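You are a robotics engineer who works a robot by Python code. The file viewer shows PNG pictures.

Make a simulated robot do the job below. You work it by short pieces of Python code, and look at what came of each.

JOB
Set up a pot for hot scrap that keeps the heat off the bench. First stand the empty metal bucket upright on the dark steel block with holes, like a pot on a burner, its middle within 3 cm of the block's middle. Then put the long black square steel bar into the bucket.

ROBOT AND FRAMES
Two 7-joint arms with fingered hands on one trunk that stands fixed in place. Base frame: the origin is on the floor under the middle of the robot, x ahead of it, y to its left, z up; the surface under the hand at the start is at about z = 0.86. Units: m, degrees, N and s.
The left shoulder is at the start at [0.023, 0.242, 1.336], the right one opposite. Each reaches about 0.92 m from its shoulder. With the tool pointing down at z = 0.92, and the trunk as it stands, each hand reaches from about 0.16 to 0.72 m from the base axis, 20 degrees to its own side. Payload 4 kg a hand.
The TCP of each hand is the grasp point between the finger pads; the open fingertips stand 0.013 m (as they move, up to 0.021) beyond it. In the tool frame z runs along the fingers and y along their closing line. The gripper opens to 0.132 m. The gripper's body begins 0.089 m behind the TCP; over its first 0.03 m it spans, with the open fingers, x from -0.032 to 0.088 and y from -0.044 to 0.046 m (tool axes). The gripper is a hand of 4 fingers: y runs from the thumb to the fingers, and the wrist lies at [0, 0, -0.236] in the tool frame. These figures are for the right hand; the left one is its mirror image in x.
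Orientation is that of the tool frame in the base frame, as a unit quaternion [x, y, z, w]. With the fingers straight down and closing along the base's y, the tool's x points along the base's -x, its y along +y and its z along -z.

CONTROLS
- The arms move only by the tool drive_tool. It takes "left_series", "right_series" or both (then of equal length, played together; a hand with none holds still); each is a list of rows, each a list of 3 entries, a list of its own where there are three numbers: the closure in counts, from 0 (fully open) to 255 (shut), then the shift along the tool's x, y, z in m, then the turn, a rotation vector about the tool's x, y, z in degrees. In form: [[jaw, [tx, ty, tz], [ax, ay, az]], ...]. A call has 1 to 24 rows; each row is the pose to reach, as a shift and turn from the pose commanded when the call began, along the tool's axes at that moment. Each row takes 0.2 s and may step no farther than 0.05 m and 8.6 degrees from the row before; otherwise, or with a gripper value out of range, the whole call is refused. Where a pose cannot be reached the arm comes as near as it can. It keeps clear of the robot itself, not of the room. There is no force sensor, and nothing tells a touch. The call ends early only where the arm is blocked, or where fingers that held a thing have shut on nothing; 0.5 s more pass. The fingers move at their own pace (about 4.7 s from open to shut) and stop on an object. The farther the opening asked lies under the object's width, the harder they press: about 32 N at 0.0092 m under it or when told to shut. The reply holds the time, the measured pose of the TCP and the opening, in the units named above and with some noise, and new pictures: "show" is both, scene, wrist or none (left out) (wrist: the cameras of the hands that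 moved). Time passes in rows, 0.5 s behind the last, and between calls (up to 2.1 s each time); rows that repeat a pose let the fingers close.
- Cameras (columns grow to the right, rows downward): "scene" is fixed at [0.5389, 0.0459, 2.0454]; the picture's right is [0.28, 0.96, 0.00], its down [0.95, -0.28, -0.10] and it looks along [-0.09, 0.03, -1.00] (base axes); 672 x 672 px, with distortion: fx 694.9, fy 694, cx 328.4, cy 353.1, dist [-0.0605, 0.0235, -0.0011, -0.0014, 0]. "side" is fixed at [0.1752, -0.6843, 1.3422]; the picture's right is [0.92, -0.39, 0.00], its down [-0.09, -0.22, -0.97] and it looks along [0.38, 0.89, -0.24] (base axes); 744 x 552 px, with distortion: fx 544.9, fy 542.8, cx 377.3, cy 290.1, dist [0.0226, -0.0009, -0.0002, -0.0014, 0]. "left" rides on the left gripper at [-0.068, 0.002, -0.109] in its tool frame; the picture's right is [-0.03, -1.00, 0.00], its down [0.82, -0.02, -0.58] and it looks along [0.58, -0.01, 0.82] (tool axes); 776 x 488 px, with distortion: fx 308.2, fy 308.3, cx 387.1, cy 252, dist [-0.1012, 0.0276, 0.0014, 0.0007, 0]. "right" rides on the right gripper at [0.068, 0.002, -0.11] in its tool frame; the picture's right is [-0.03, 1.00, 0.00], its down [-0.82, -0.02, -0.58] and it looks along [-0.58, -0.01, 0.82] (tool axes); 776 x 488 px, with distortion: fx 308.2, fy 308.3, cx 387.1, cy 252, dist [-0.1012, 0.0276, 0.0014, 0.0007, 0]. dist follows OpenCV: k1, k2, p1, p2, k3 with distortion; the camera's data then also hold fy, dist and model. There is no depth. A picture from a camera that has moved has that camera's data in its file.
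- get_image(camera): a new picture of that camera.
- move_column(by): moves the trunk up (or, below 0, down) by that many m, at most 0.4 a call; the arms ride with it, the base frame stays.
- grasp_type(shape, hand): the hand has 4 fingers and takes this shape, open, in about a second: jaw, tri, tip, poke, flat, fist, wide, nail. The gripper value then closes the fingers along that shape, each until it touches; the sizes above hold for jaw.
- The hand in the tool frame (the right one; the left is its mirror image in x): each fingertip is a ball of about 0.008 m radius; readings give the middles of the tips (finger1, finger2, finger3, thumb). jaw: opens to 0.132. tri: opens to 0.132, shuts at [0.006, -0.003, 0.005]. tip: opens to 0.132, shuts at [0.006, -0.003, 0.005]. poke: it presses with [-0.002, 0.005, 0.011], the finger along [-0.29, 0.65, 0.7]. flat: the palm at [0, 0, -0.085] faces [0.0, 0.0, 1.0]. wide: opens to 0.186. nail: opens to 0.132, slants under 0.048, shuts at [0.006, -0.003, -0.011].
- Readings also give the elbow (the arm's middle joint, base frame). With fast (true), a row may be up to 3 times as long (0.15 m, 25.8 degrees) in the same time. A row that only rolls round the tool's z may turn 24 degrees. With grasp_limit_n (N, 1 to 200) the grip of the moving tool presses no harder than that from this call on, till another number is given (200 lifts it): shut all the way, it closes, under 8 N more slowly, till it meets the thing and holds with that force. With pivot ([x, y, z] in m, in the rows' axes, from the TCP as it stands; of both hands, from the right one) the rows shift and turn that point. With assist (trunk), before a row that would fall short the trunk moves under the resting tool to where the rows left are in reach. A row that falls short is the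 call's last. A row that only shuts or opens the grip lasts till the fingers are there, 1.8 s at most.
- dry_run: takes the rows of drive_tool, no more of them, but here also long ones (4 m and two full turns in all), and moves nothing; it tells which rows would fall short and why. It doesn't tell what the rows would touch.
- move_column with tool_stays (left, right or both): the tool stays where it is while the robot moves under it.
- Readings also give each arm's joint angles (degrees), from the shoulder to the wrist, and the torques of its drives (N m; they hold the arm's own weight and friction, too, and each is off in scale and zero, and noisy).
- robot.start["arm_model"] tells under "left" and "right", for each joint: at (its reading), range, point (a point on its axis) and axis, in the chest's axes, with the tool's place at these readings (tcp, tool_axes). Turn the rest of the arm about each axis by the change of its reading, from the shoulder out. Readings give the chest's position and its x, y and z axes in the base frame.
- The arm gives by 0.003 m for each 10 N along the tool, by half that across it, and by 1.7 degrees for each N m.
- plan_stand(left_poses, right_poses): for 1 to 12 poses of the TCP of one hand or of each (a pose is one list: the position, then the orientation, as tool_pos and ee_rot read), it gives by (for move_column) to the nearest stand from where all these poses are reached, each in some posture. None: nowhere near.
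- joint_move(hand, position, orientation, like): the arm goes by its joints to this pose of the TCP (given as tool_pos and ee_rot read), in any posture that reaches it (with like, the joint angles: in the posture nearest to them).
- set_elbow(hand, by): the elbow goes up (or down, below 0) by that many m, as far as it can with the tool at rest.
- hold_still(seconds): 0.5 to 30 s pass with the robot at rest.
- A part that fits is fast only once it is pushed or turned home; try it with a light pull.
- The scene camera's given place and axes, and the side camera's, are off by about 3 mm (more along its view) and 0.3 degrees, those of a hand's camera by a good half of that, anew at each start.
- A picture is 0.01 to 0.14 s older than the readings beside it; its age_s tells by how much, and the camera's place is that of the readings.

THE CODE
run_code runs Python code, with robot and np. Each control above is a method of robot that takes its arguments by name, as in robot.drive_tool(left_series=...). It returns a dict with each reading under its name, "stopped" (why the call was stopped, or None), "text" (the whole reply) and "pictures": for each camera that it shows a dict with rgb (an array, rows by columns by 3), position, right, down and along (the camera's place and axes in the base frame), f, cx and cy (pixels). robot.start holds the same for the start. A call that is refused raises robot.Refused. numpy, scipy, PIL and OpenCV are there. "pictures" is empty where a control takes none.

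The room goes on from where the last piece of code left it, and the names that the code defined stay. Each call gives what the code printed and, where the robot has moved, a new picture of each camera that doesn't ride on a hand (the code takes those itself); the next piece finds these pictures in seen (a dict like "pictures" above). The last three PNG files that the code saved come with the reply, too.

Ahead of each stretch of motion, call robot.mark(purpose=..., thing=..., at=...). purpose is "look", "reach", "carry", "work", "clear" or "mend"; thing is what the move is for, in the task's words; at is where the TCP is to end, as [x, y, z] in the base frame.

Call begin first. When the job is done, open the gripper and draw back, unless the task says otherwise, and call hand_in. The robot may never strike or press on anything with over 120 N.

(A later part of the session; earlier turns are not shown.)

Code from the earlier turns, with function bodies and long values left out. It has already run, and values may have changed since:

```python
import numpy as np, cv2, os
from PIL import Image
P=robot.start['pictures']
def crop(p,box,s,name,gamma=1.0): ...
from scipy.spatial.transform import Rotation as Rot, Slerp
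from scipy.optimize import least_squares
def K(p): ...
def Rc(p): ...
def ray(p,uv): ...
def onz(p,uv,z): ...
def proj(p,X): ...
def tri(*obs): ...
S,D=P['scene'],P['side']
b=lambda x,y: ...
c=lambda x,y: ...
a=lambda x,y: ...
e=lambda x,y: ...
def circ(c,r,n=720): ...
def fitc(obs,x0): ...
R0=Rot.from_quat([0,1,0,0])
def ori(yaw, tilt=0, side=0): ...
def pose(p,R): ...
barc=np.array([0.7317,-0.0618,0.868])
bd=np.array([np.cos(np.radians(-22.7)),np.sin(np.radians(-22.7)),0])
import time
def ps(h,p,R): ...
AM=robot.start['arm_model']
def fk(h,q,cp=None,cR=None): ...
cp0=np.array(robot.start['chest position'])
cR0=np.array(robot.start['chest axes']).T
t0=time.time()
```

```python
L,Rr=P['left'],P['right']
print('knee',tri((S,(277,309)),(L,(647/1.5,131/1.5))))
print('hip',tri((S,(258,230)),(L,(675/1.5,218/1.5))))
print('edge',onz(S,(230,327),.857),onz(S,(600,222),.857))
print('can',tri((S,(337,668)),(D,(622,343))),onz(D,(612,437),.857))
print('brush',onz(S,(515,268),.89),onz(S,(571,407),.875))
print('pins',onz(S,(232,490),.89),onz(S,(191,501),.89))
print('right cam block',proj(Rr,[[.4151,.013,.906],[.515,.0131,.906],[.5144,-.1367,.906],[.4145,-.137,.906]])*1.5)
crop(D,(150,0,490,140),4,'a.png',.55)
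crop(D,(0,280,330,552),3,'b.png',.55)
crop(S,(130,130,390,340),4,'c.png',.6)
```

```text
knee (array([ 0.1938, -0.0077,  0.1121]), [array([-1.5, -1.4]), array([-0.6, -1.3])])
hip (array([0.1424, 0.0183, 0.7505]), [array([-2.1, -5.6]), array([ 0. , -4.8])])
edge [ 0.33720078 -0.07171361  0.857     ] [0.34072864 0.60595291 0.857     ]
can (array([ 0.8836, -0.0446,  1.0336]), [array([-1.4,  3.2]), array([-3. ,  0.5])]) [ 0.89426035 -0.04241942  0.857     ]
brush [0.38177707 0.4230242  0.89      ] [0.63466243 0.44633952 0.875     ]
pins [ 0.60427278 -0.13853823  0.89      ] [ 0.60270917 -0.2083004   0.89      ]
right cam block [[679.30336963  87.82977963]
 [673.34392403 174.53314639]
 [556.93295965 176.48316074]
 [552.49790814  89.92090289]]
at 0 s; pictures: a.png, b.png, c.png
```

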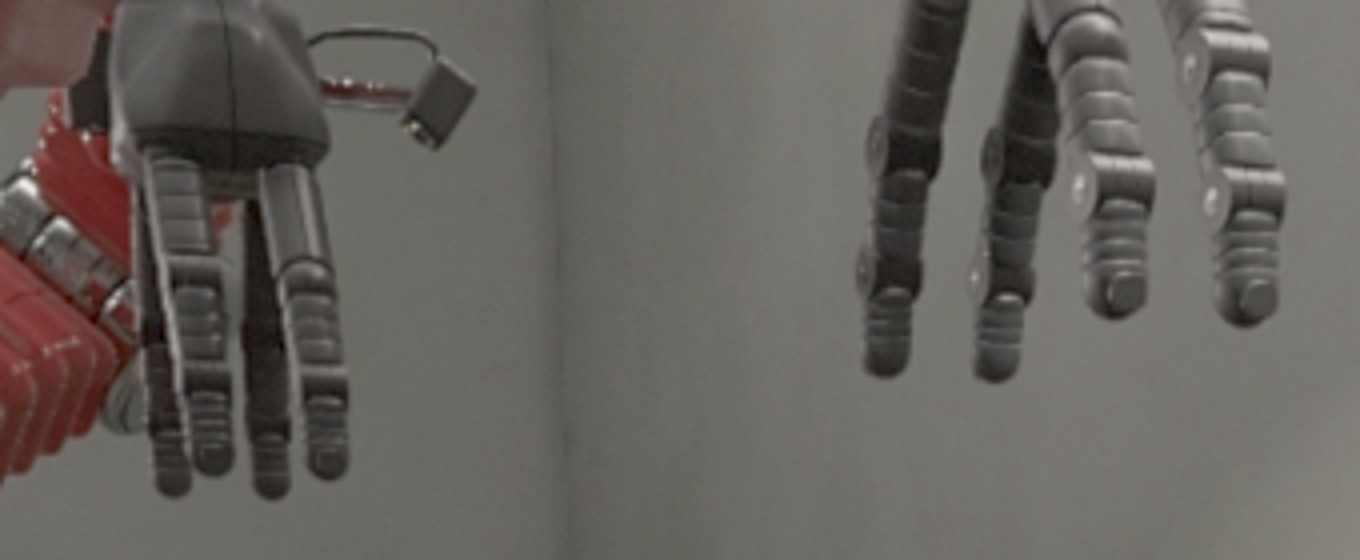

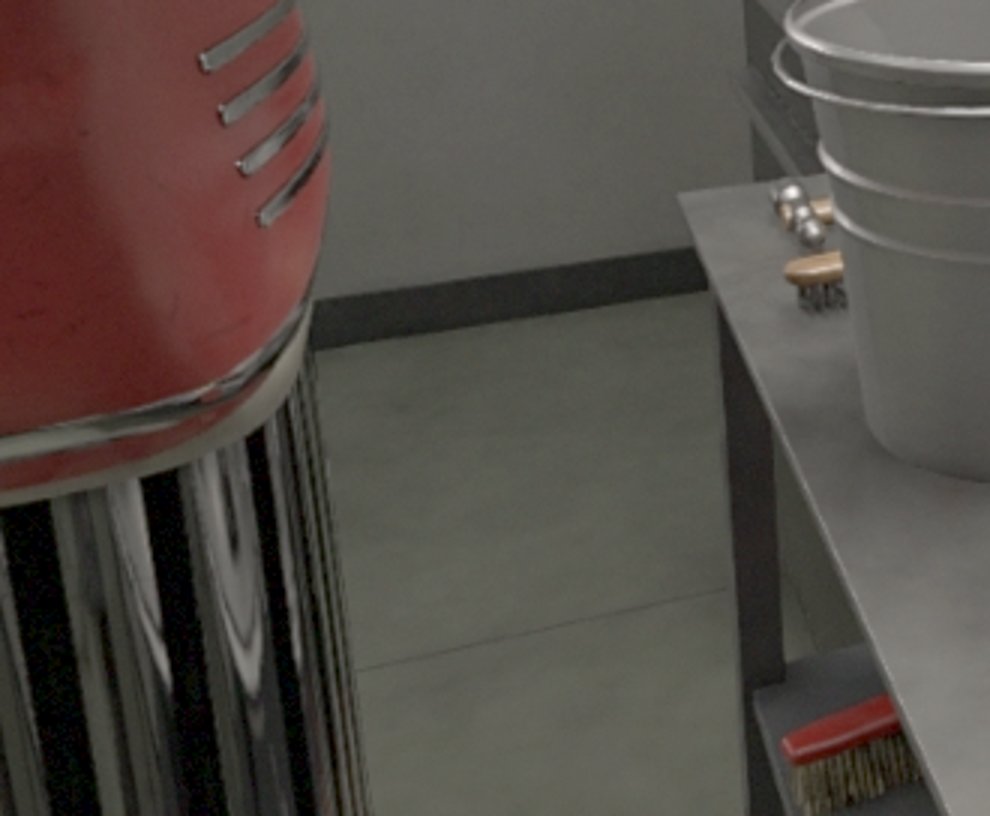

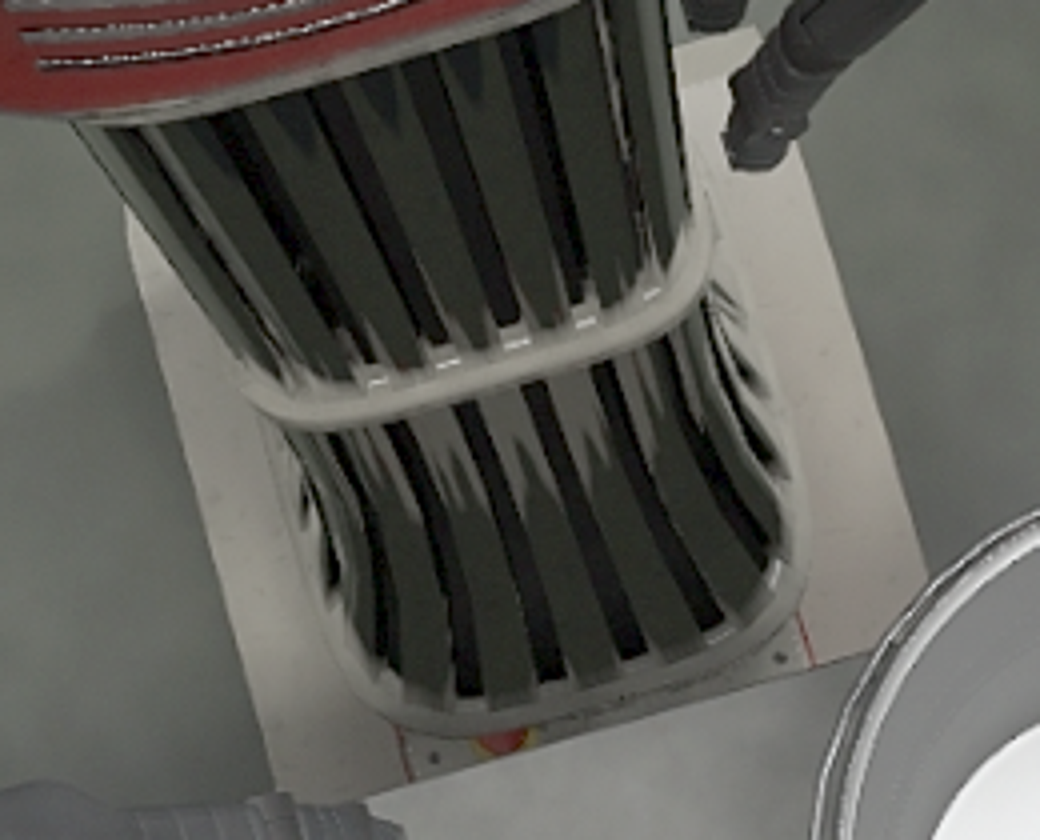

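```python
last=robot.start
cmd={h:(np.array(last[h+'_tool_pos']),Rot.from_quat(last[h+'_ee_rot'])) for h in('left','right')}
def meas(h): return np.array(last[h+'_tool_pos']),Rot.from_quat(last[h+'_ee_rot'])
def jaw(w): return int(round(255*(1-w/.132)))
from scipy.interpolate import CubicSpline, PchipInterpolator
def path(h,wps,n=None,v=.04,w=6.5,ease=.5):
    ps_=np.array([cmd[h][0]]+[np.array(p,float) for p,_ in wps]);Rs=Rot.concatenate([cmd[h][1]]+[R for _,R in wps])
    d=np.array([max(np.linalg.norm(ps_[i+1]-ps_[i])/v,np.degrees((Rs[i].inv()*Rs[i+1]).magnitude())/w,1e-3) for i in range(len(wps))])
    s=np.r_[0,np.cumsum(d)]
    if n is None: n=max(2,int(np.ceil(s[-1]*1.15)))
    u=np.arange(1,n+1)/n;u=(1-ease)*u+ease*(3*u**2-2*u**3);u=np.clip(u*s[-1],0,s[-1])
    return list(zip(PchipInterpolator(s,ps_)(u),Slerp(s,Rs)(u)))
def rows(h,pp,j):
    p0,Rq=cmd[h];js=j if hasattr(j,'__len__') else [j]*len(pp)
    return [[int(k),Rq.inv().apply(p-p0).tolist(),np.degrees((Rq.inv()*R).as_rotvec()).tolist()] for k,(p,R) in zip(js,pp)]
def rep(r,hs=('left','right')):
    global last;last=r
    print('t',r.get('t'),'stopped',r['stopped'],'chest',r.get('chest position'),r.get('chest axes')[0])
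    for h in hs:
        p,R=meas(h)
        print(h,p,'err',(p-cmd[h][0]).round(4),np.degrees((cmd[h][1].inv()*R).as_rotvec()).round(1),'w',r[h+'_gripper_width'],'\n  q',r[h+'_joint angles'],'tq',r[h+'_joint torques'],'elb',r[h+'_elbow'],'\n  tips',r[h+'_fingertips'])
def go(dry=False,**kw):
    args={k:v for k,v in kw.items() if k not in('left','right')}
    hs=[h for h in('left','right') if h in kw]
    for h in hs: args[h+'_series']=rows(h,*kw[h])
    if dry:
        print(robot.dry_run(**{k:v for k,v in args.items() if k.endswith('series')})['text']);return
    r=robot.drive_tool(**args)
    for h in hs: cmd[h]=kw[h][0][-1]
    rep(r,hs)
    if r['stopped']: print(r['text'])
    return r
BC=np.array([.4875,.2195]);BL=np.array([.4645,-.062]);ZT=.857
ga=np.radians(65);ur=np.array([np.cos(ga),np.sin(ga),0])
def oriL(lean): return ori(-25,0,-lean)
RB=ori(-22.7,10)
pl=path('left',[([.50,.32,1.435],oriL(10))],12)
pr=path('right',[([.655,-.058,1.25],RB)],12)
go(True,left=(pl,jaw(.06)),right=(pr,jaw(.06)))
```

```text
every row is in reach
left fingertips at the last pose, as now bent (base frame): [[0.546, 0.377, 1.419], [0.514, 0.392, 1.418], [0.452, 0.26, 1.444], [0.485, 0.245, 1.444]]
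right fingertips at the last pose, as now bent (base frame): [[0.667, 0.017, 1.243], [0.699, 0.003, 1.249], [0.642, -0.134, 1.249], [0.609, -0.12, 1.243]]
at 0 s; pictures: scene, side
```

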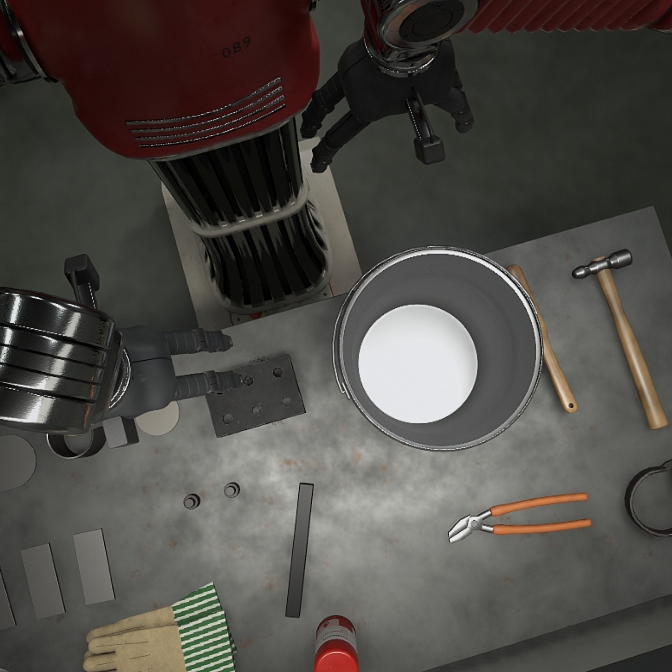

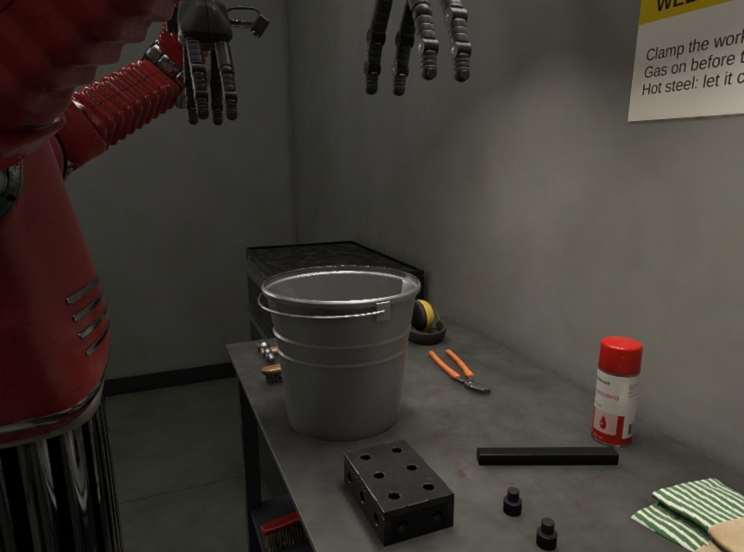

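```python
robot.mark(purpose='reach',thing='long black square steel bar',at=[.725,-.059,.866])
r=go(left=(pl,jaw(.06)),right=(pr,jaw(.06)),show='wrist')
W1=r['pictures']
crop(W1['left'],(0,0,776,488),1.5,'a.png',.7);crop(W1['right'],(0,0,776,488),1.5,'b.png',.7)
```

```text
t 3.6 stopped None chest [0.0043, 0.0003, 1.3347] [0.9999, -0.0001, -0.013]
left [0.4996 0.3192 1.4357] err [-0.0004 -0.0008  0.0007] [-0.   0.   0.2] w 0.0598 
  q [135.7, 40.5, -111.0, 65.3, -52.5, 112.6, -87.1] tq [13.6, -5.45, 5.78, -1.92, 0.31, 0.16, -0.02] elb [0.2376, 0.4506, 1.5351] 
  tips [[-0.0181, 0.0386, 0.0061], [0.0183, 0.0385, 0.005], [0.0173, -0.0378, 0.0055], [-0.0181, -0.038, 0.0059]]
right [ 0.6525 -0.058   1.2507] err [-0.0025  0.      0.0007] [0.1 0.  0.2] w 0.06 
  q [113.8, 4.2, -111.3, 50.3, -69.2, 86.6, 154.9] tq [21.99, 1.5, 6.99, -3.35, -0.18, -0.14, -0.05] elb [0.3551, -0.2406, 1.4653] 
  tips [[0.0176, 0.0379, 0.0062], [-0.0176, 0.0378, 0.0056], [-0.0185, -0.038, 0.0057], [0.019, -0.0379, 0.0047]]
at 4 s; pictures: scene, side, a.png, b.png
```

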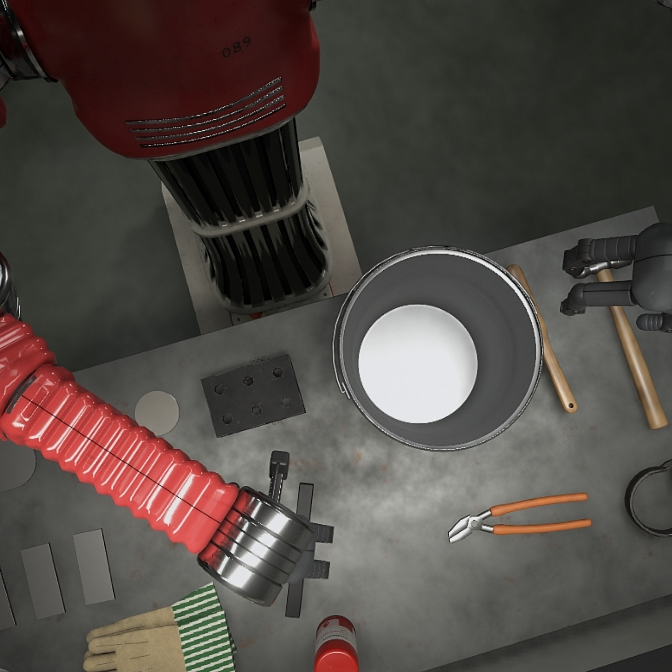

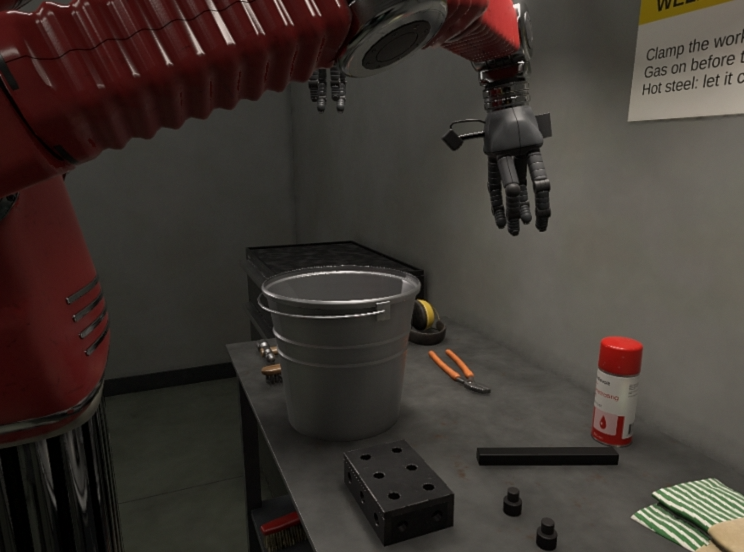

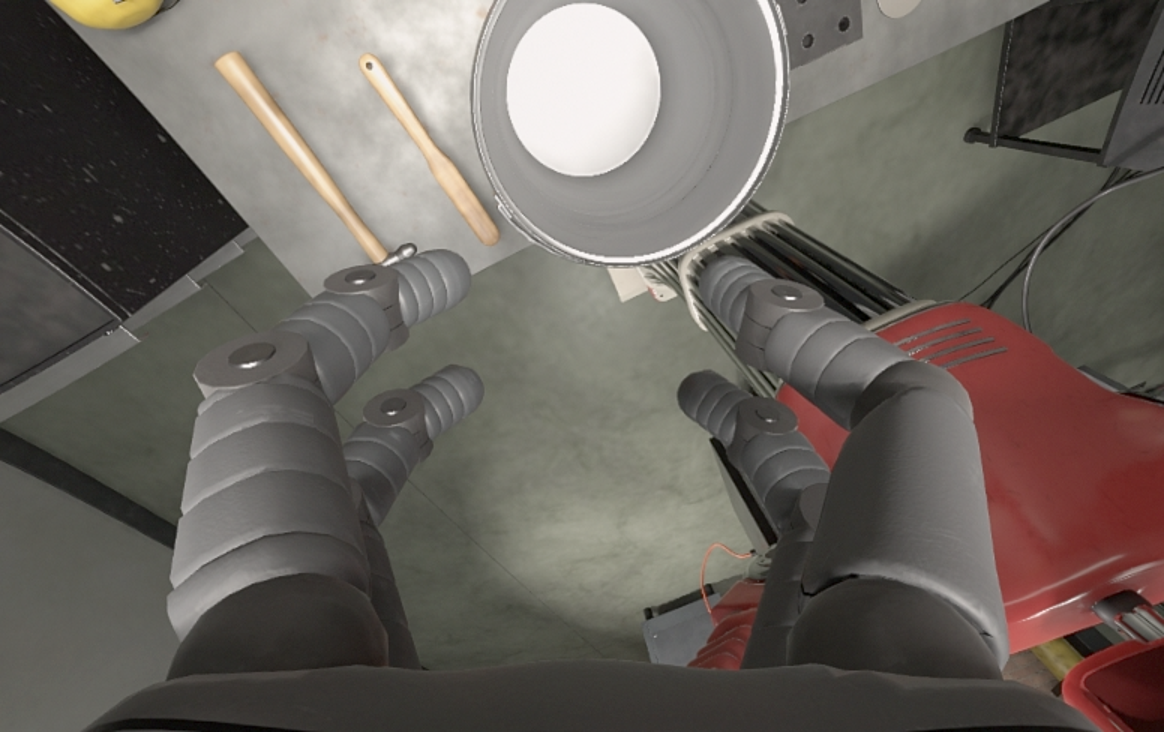

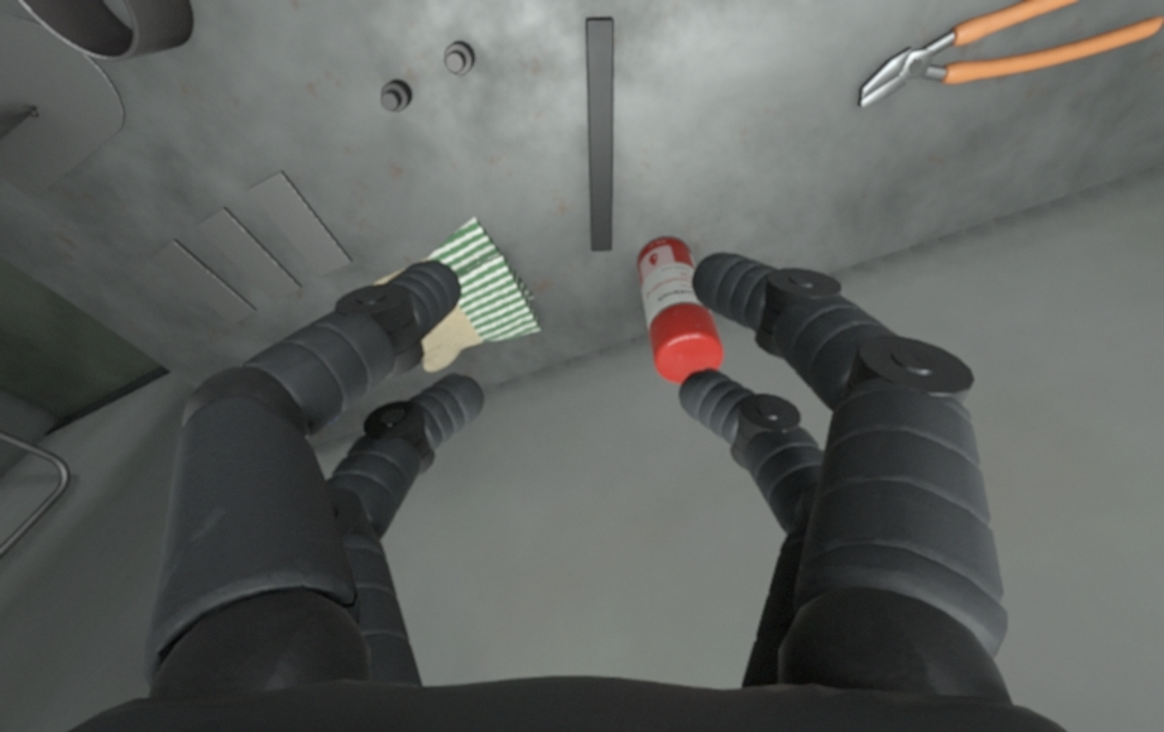

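```python
crop(seen['side'],(420,0,600,250),4,'c.png',.6)
def column(by,**kw):
    r=robot.move_column(by=by,**kw)
    for h in('left','right'):
        if kw.get('tool_stays') not in(h,'both'): cmd[h]=(cmd[h][0]+[0,0,by],cmd[h][1])
    rep(r);print(r['trunk travel left (down, up)']); 
    if r['stopped']: print(r['text'])
    return r
def img(c): return robot.get_image(camera=c)['pictures'][c]
r=column(-.26)
W2={c:img(c) for c in('left','right')}
crop(W2['left'],(0,0,776,488),1.5,'a.png',.7);crop(W2['right'],(0,0,776,488),1.5,'b.png',.7)
```

```text
t 7.3 stopped None chest [0.0408, -0.0003, 1.0738] [0.9881, 0.0, -0.1536]
left [0.5007 0.3191 1.1774] err [ 0.0007 -0.0009  0.0024] [-0.   0.   0.2] w 0.0598 
  q [142.8, 46.2, -102.7, 74.1, -54.4, 115.4, -79.8] tq [12.41, -5.01, 5.86, -1.01, 0.33, -0.02, 0.15] elb [0.2548, 0.4804, 1.2518] 
  tips [[-0.0181, 0.0386, 0.0061], [0.0183, 0.0385, 0.005], [0.0173, -0.0378, 0.0055], [-0.0181, -0.038, 0.0059]]
right [ 0.6539 -0.0589  0.9912] err [-0.0011 -0.0009  0.0012] [0.1 0.  0.2] w 0.06 
  q [120.2, 10.9, -101.1, 63.8, -77.9, 90.6, 164.1] tq [20.82, 0.22, 8.01, -2.92, -0.11, -0.06, -0.08] elb [0.3892, -0.2808, 1.1961] 
  tips [[0.0176, 0.0379, 0.0062], [-0.0176, 0.0378, 0.0056], [-0.0185, -0.038, 0.0057], [0.019, -0.0379, 0.0047]]
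[-0.302, 0.454]
at 7 s; pictures: scene, side, c.png, a.png, b.png
```

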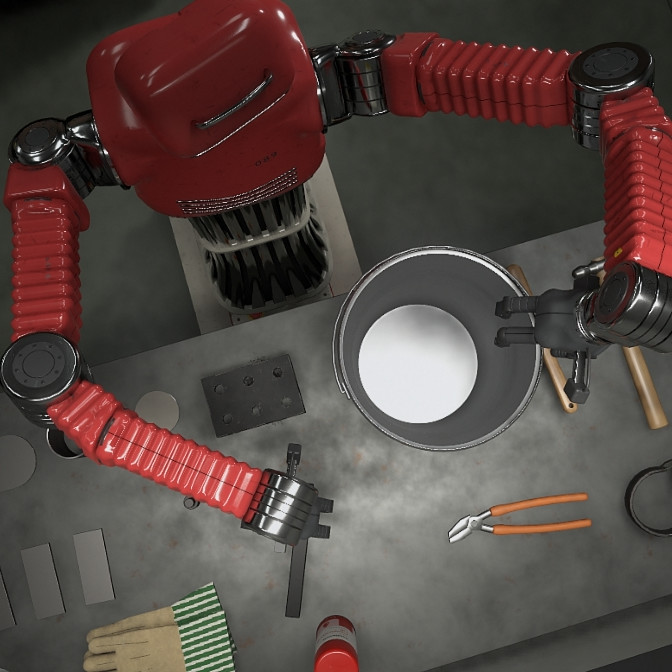

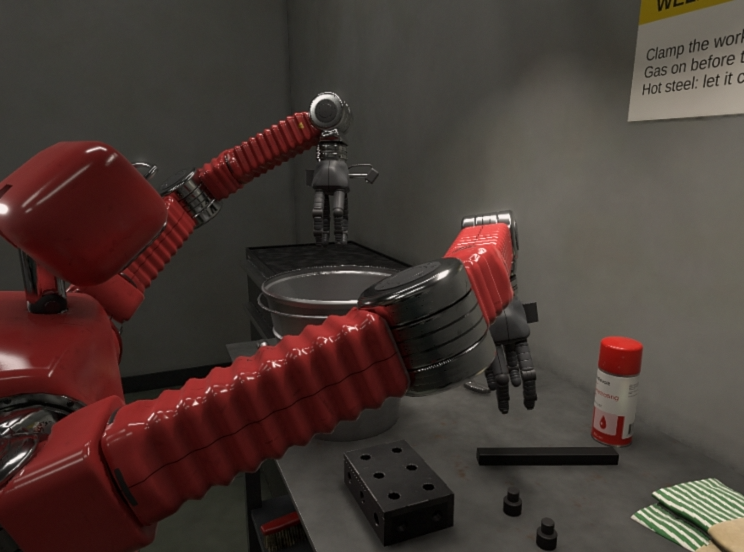

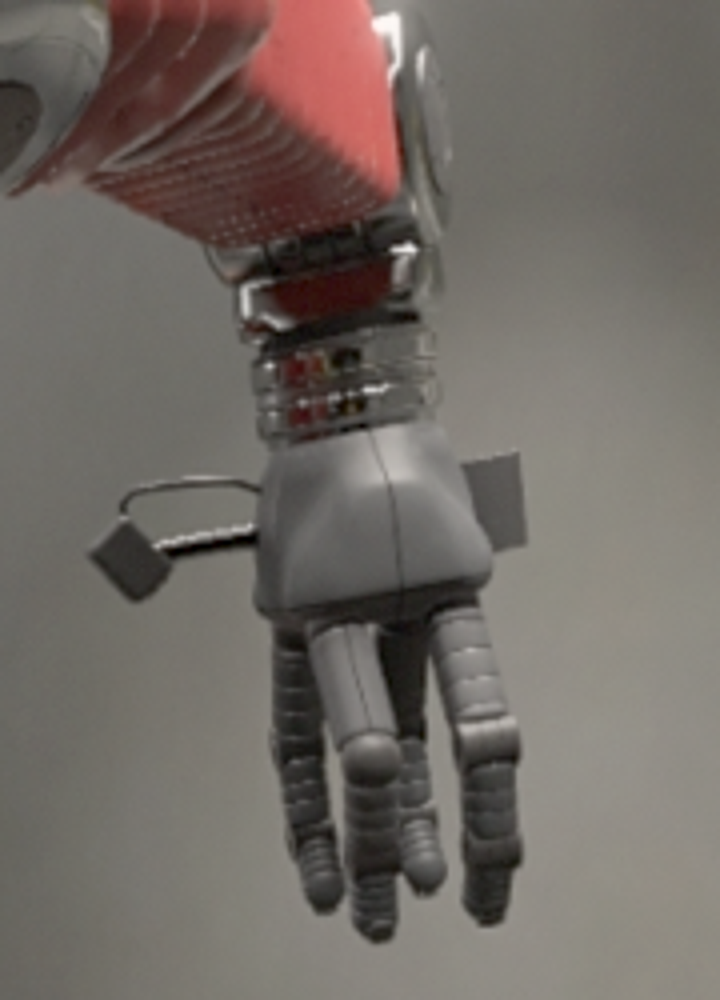

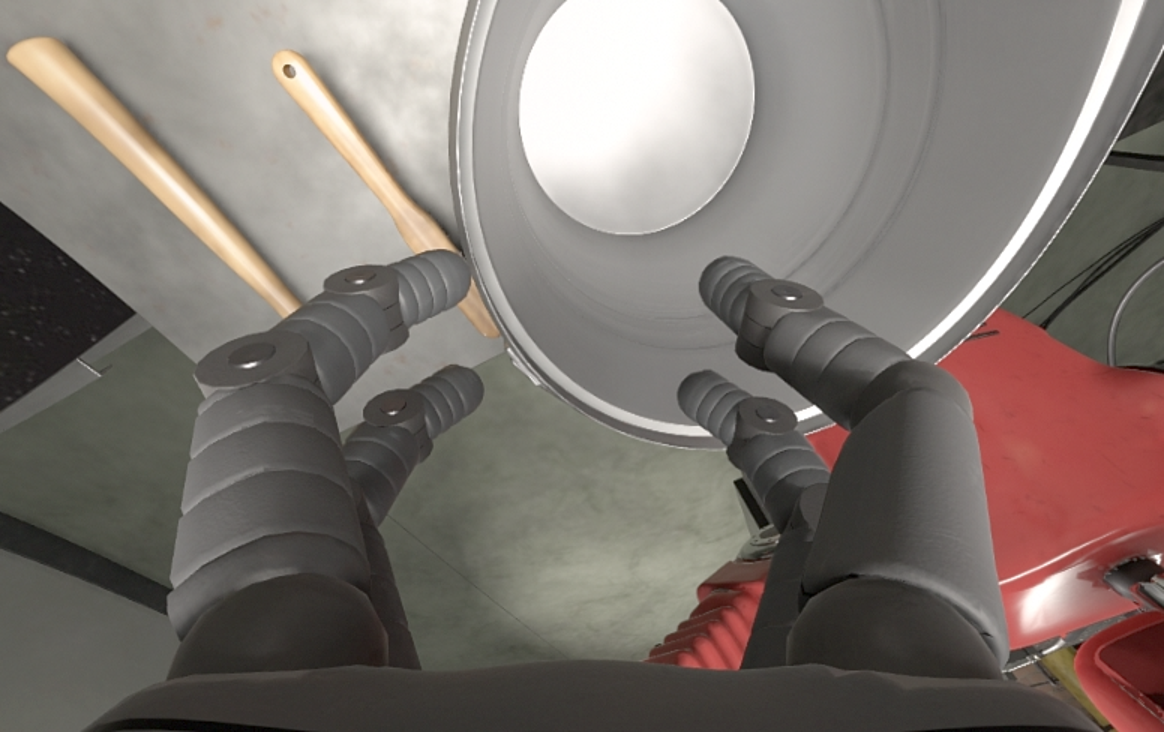

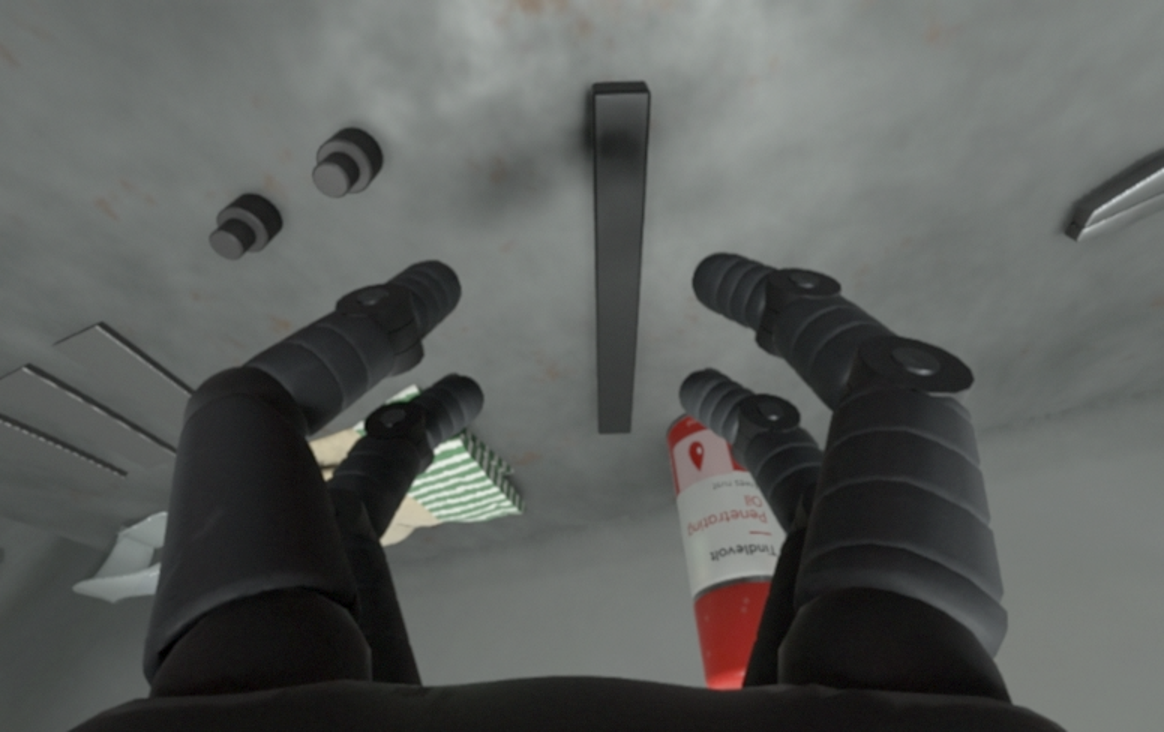

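```python
w=lambda x,y:(x/1.5-.5,y/1.5-.5)
A1,A2=W1['right'],W2['right']
obs={'n-':[(A1,w(586,18)),(A2,w(594,94)),(S,b(521,656)),(D,c(746,646))],
'n+':[(A1,w(613,18)),(A2,w(650,93)),(S,b(573,659)),(D,c(742,624))],
'f-':[(A1,w(591,250)),(A2,w(598,433)),(S,b(461,1186)),(D,c(1165,645))],
'f+':[(A1,w(612,250)),(A2,w(631,433)),(S,b(517,1190)),(D,c(1152,622))]}
for k,o in obs.items():
    print(k,tri(*o[:2]),tri(*o)[0],tri(o[1],o[3])[0],onz(*o[1],.879).round(4))
def ov(p,Xs,name,box=None,s=2,gamma=.7):
    a_=(255*(p['rgb']/255.)**gamma).astype(np.uint8)
    if box is None: box=(0,0,a_.shape[1],a_.shape[0])
    im=cv2.resize(a_[box[1]:box[3],box[0]:box[2]],None,fx=s,fy=s,interpolation=cv2.INTER_CUBIC)
    cols=[(255,0,0),(0,255,0),(0,128,255),(255,255,0),(255,0,255)]
    for i,X in enumerate(Xs):
        X=np.atleast_2d(X);cc=(X-p['position'])@Rc(p);X=X[(cc[:,2]>0)&(np.linalg.norm(cc[:,:2],axis=1)<2*cc[:,2])]
        if len(X)==0: continue
        for u in proj(p,X): cv2.circle(im,(int(round((u[0]-box[0]+.5)*s)),int(round((u[1]-box[1]+.5)*s))),1,cols[i%5],-1)
    Image.fromarray(im).save(name)
ov(W2['left'],[circ([*BC,1.116],.135,120),circ([*BC,.86],.1025,90)],'a.png',s=1.7)
crop(A2,(370,40,460,300),5,'b.png',.6)
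print(tri((W1['left'],w(504,208)),(W2['left'],w(524,368))))
```

```text
n- (array([ 0.6166, -0.0365,  0.8978]), [array([ 0.3, -0.1]), array([-0.7,  0.1])]) [ 0.6217 -0.0346  0.8798] [ 0.6202 -0.0372  0.882 ] [ 0.6208 -0.0373  0.879 ]
n+ (array([ 0.6256, -0.017 ,  0.895 ]), [array([ 0.1, -0.1]), array([-0.2,  0.1])]) [ 0.6307 -0.0143  0.8793] [ 0.6299 -0.0168  0.8816] [ 0.6297 -0.0163  0.879 ]
f- (array([ 0.8187, -0.1199,  0.8846]), [array([ 0.1, -0. ]), array([-0.1,  0. ])]) [ 0.8241 -0.1187  0.8804] [ 0.8223 -0.1211  0.8823] [ 0.8255 -0.1224  0.879 ]
f+ (array([ 0.8281, -0.0984,  0.885 ]), [array([ 0.1, -0. ]), array([-0.2,  0. ])]) [ 0.8342 -0.0976  0.8799] [ 0.8347 -0.1     0.8811] [ 0.8357 -0.1004  0.879 ]
(array([0.4645, 0.349 , 1.1132]), [array([-0.8,  0.1]), array([ 1.7, -0.2])])
at 7 s; pictures: a.png, b.png
```

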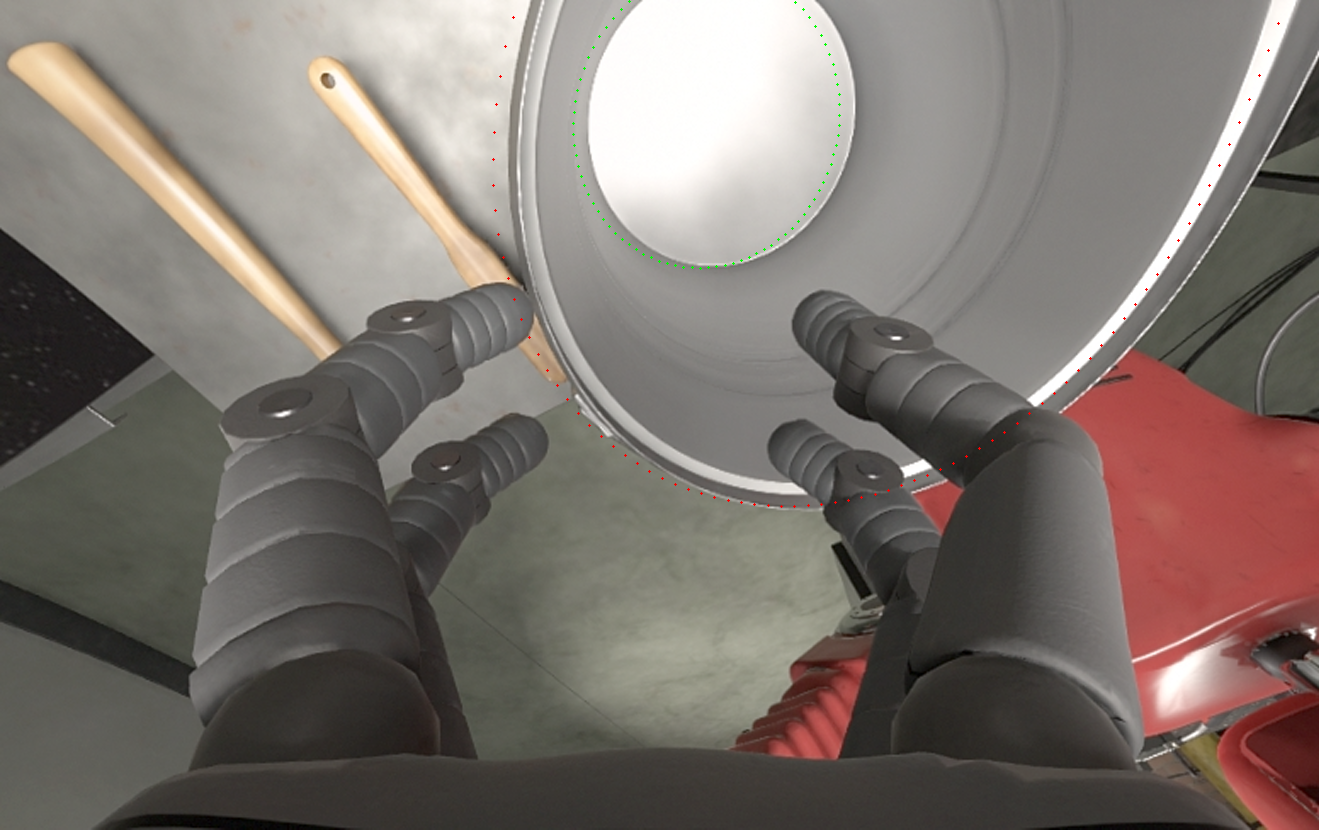

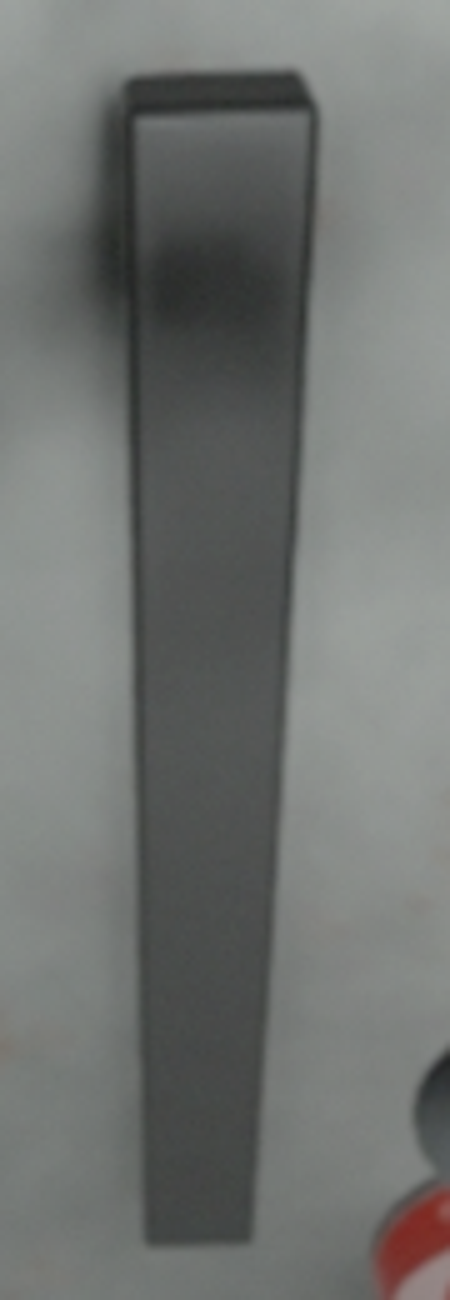

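```python
RB=ori(-22.4,10);bd=np.array([np.cos(np.radians(-22.4)),np.sin(np.radians(-22.4)),0])
G=np.array([.7258,-.0685,.8772])-.002*bd+[.001,.0005,0]
pr=path('right',[(G-.008*bd+[0,0,.04],RB),(G,RB)],8,ease=.8)
go(True,right=(pr,jaw(.044)))
dr=robot.dry_run(right_series=rows('right',pr,jaw(.044)))
if 'every row is in reach' in dr['text']:
    robot.mark(purpose='reach',thing='long black square steel bar',at=G.tolist())
    r=go(right=(pr,jaw(.044)),show='wrist');A3=r['pictures']['right'];crop(A3,(0,0,776,488),1.5,'b.png',.6)
```

```text
every row is in reach
right fingertips at the last pose, as now bent (base frame): [[0.722, -0.026, 0.869], [0.755, -0.04, 0.875], [0.726, -0.11, 0.876], [0.693, -0.096, 0.87]]
t 9.5 stopped None chest [0.0405, -0.0002, 1.0737] [0.9882, 0.0, -0.1533]
right [ 0.7235 -0.0687  0.8781] err [-0.0015 -0.0015  0.0009] [ 0.1  0.1 -0.1] w 0.0441 
  q [107.7, 3.2, -104.4, 43.3, -82.5, 82.4, 151.7] tq [22.4, 0.79, 6.56, -1.55, -0.09, -0.1, -0.13] elb [0.4135, -0.2354, 1.1205] 
  tips [[0.0178, 0.0296, 0.0055], [-0.0178, 0.0295, 0.0042], [-0.0176, -0.0296, 0.0053], [0.0181, -0.03, 0.005]]
at 9 s; pictures: scene, side, b.png
```

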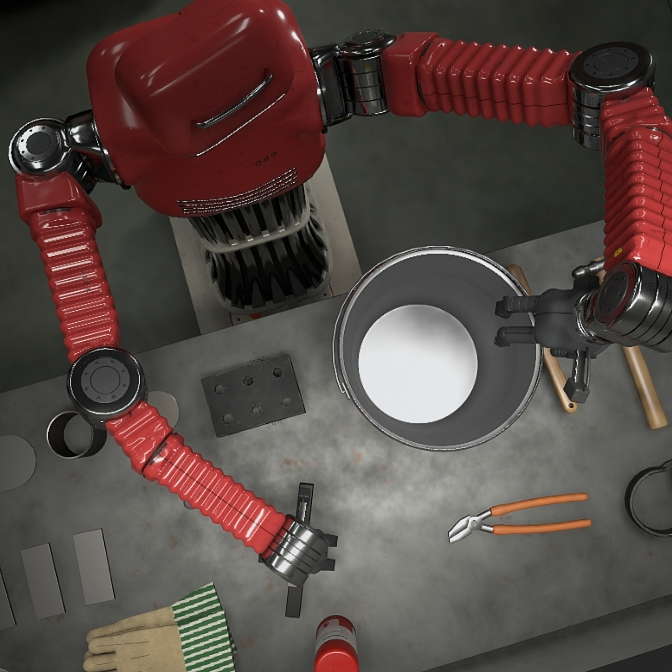

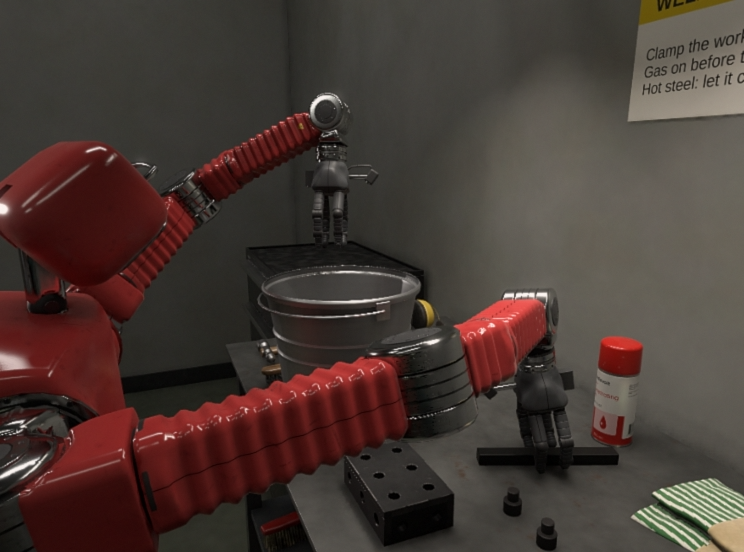

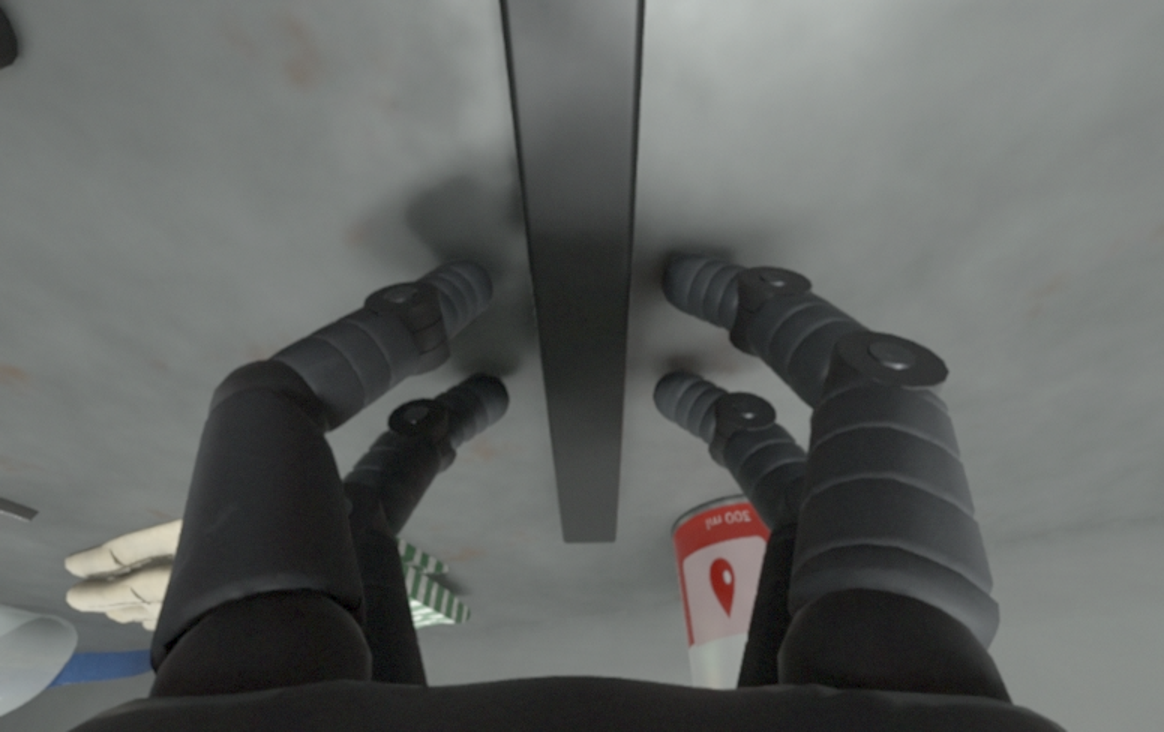

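```python
print(tri((A2,w(598,433)),(A3,w(563,542))),tri((A2,w(631,433)),(A3,w(616,542))))
for z in (.879,.882): print(z,np.linalg.norm(onz(A3,w(499,2),z)-onz(A3,w(646,2),z)),np.linalg.norm(onz(A2,w(594,94),z)-onz(A2,w(650,93),z)))
crop(seen['side'],(470,400,630,490),8,'a.png',.45)
```

```text
(array([ 0.8229, -0.121 ,  0.8814]), [array([0.3, 0.1]), array([-0.5, -0.1])]) (array([ 0.8329, -0.0992,  0.8814]), [array([0.3, 0. ]), array([-0.5, -0.1])])
0.879 0.02463958034447521 0.02283208359295372
0.882 0.02386879055267722 0.022505755575903383
at 9 s; pictures: a.png
```

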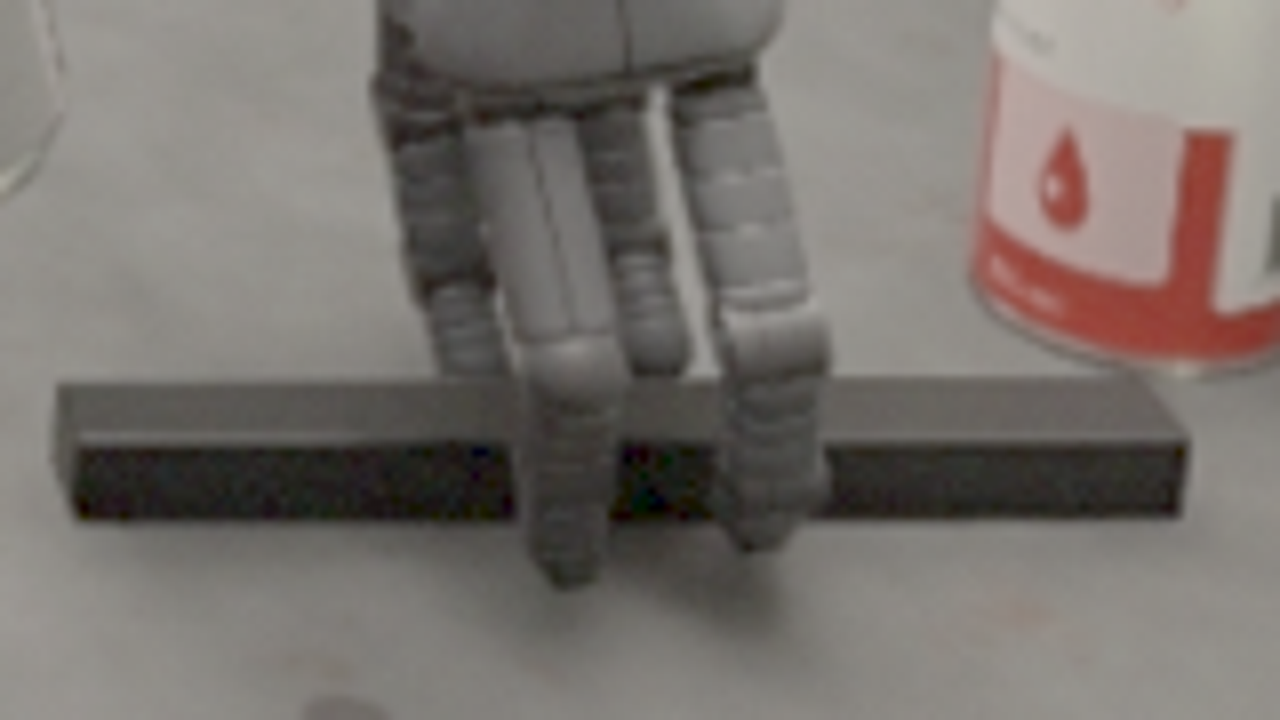

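```python
G2=G+[.0005,.0003,-.0016]
r=go(right=([(G2,RB)]*2,255),show='wrist');A4=r['pictures']['right'];crop(A4,(0,0,776,488),1.5,'b.png',.6)
```

```text
t 10.4 stopped None chest [0.0404, -0.0002, 1.0737] [0.9882, 0.0, -0.1532]
right [ 0.7241 -0.0658  0.8787] err [-0.0014  0.0011  0.0031] [-0.1  0.2  0.1] w 0.0268 
  q [107.6, 2.9, -104.3, 42.8, -82.5, 82.4, 151.5] tq [21.02, 0.3, 5.71, -2.01, -0.18, 0.01, -0.11] elb [0.4099, -0.2317, 1.1205] 
  tips [[0.0186, 0.023, 0.0044], [-0.0178, 0.0208, 0.0054], [-0.0184, -0.0205, 0.0049], [0.018, -0.0212, 0.0048]]
at 10 s; pictures: scene, side, b.png
```

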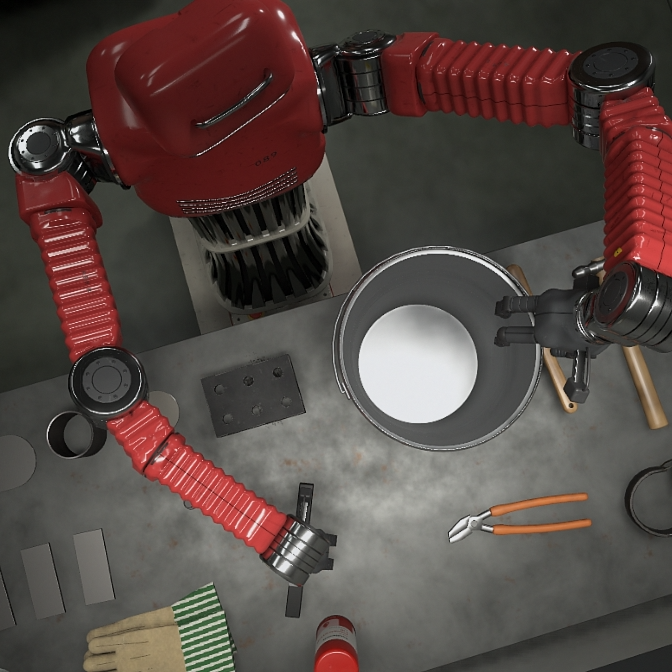

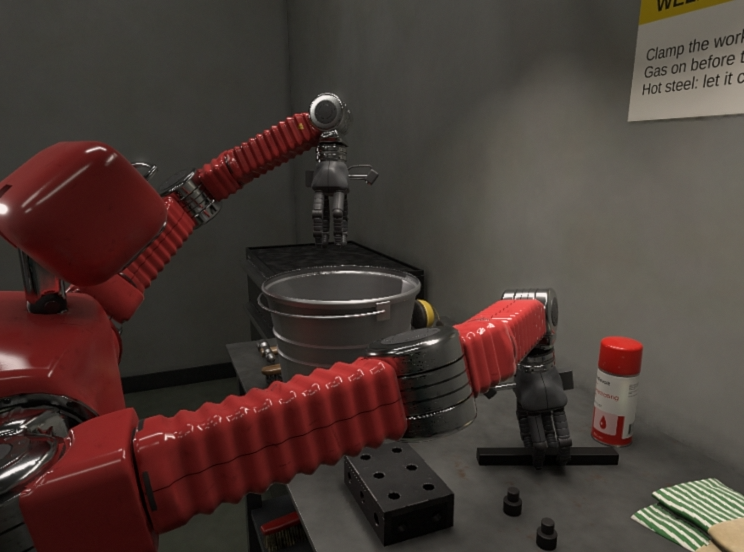

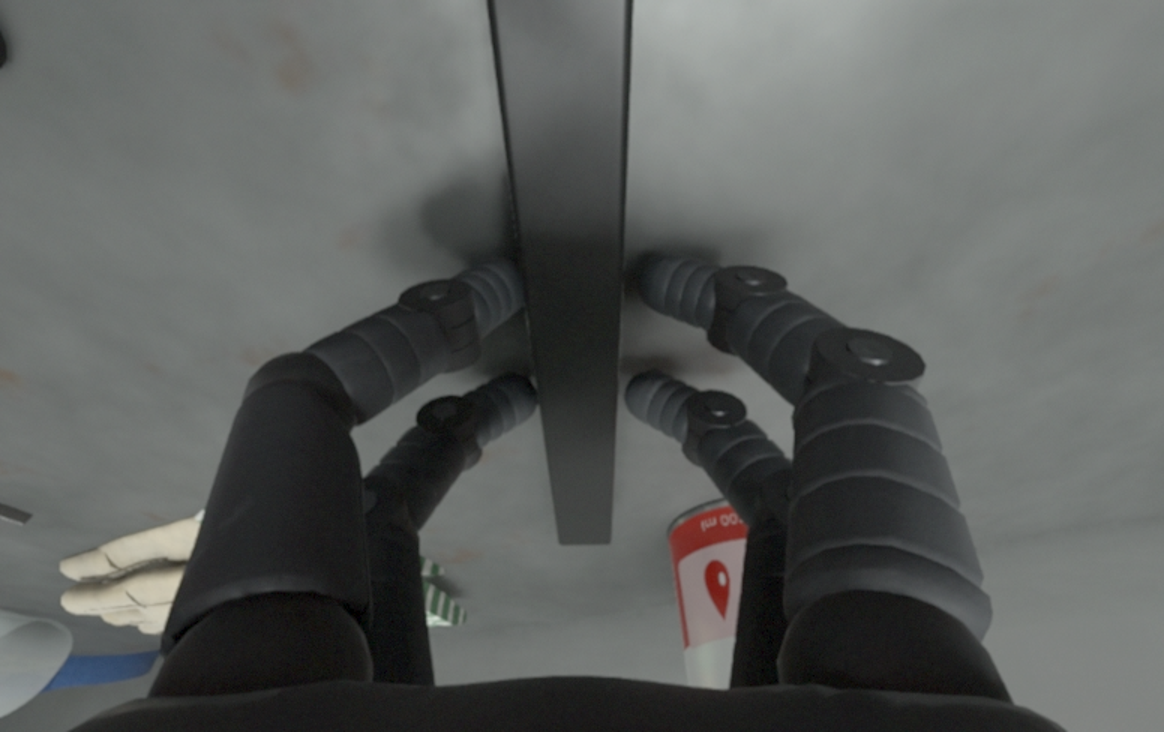

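```python
G2=G+[0,0,.0006]
r=go(right=([(G2,RB)]*3,255),show='wrist');A4=r['pictures']['right'];crop(A4,(0,0,776,488),1.5,'b.png',.6);print(r['text'])
```

```text
t 11.5 stopped None chest [0.0408, -0.0002, 1.0736] [0.9881, 0.0, -0.1537]
right [ 0.7234 -0.068   0.8777] err [-0.0016 -0.0008 -0.0001] [ 0.   0.2 -0.2] w 0.0196 
  q [107.7, 3.2, -104.4, 43.3, -82.5, 82.4, 151.6] tq [24.76, 1.57, 6.79, -2.1, -0.39, -0.09, -0.05] elb [0.4111, -0.2343, 1.119] 
  tips [[0.0173, 0.0176, 0.0044], [-0.0173, 0.017, 0.0053], [-0.0177, -0.0162, 0.0054], [0.0176, -0.0167, 0.004]]
t: 11.5
left_tool_pos: [0.5009, 0.3207, 1.1775]
left_ee_rot: [0.217, 0.972, -0.085, -0.019]
left_gripper_width: 0.0598
left_shape: jaw
left_fingertips: [[-0.0181, 0.0386, 0.0061], [0.0183, 0.0385, 0.005], [0.0173, -0.0378, 0.0055], [-0.0181, -0.038, 0.0059]]
left_joint angles: [142.7, 46.3, -102.7, 74.3, -54.4, 115.4, -79.8]
left_joint torques: [12.21, -5.3, 6.47, -0.82, 0.33, -0.06, 0.09]
left_elbow: [0.254, 0.4783, 1.2516]
right_tool_pos: [0.7234, -0.068, 0.8777]
right_ee_rot: [0.192, 0.978, -0.017, 0.084]
right_gripper_width: 0.0196
right_shape: jaw
right_fingertips: [[0.0173, 0.0176, 0.0044], [-0.0173, 0.017, 0.0053], [-0.0177, -0.0162, 0.0054], [0.0176, -0.0167, 0.004]]
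right_joint angles: [107.7, 3.2, -104.4, 43.3, -82.5, 82.4, 151.6]
right_joint torques: [24.76, 1.57, 6.79, -2.1, -0.39, -0.09, -0.05]
right_elbow: [0.4111, -0.2343, 1.119]
right joints allow a turn about the tool's z of: [20.0, -320.0]
trunk travel left (down, up): [-0.302, 0.454]
chest position: [0.0408, -0.0002, 1.0736]
chest axes: [[0.9881, 0.0, -0.1537], [0.0, 1.0, -0.0001], [0.1537, 0.0001, 0.9881]]
at 11 s; pictures: scene, side, b.png
```

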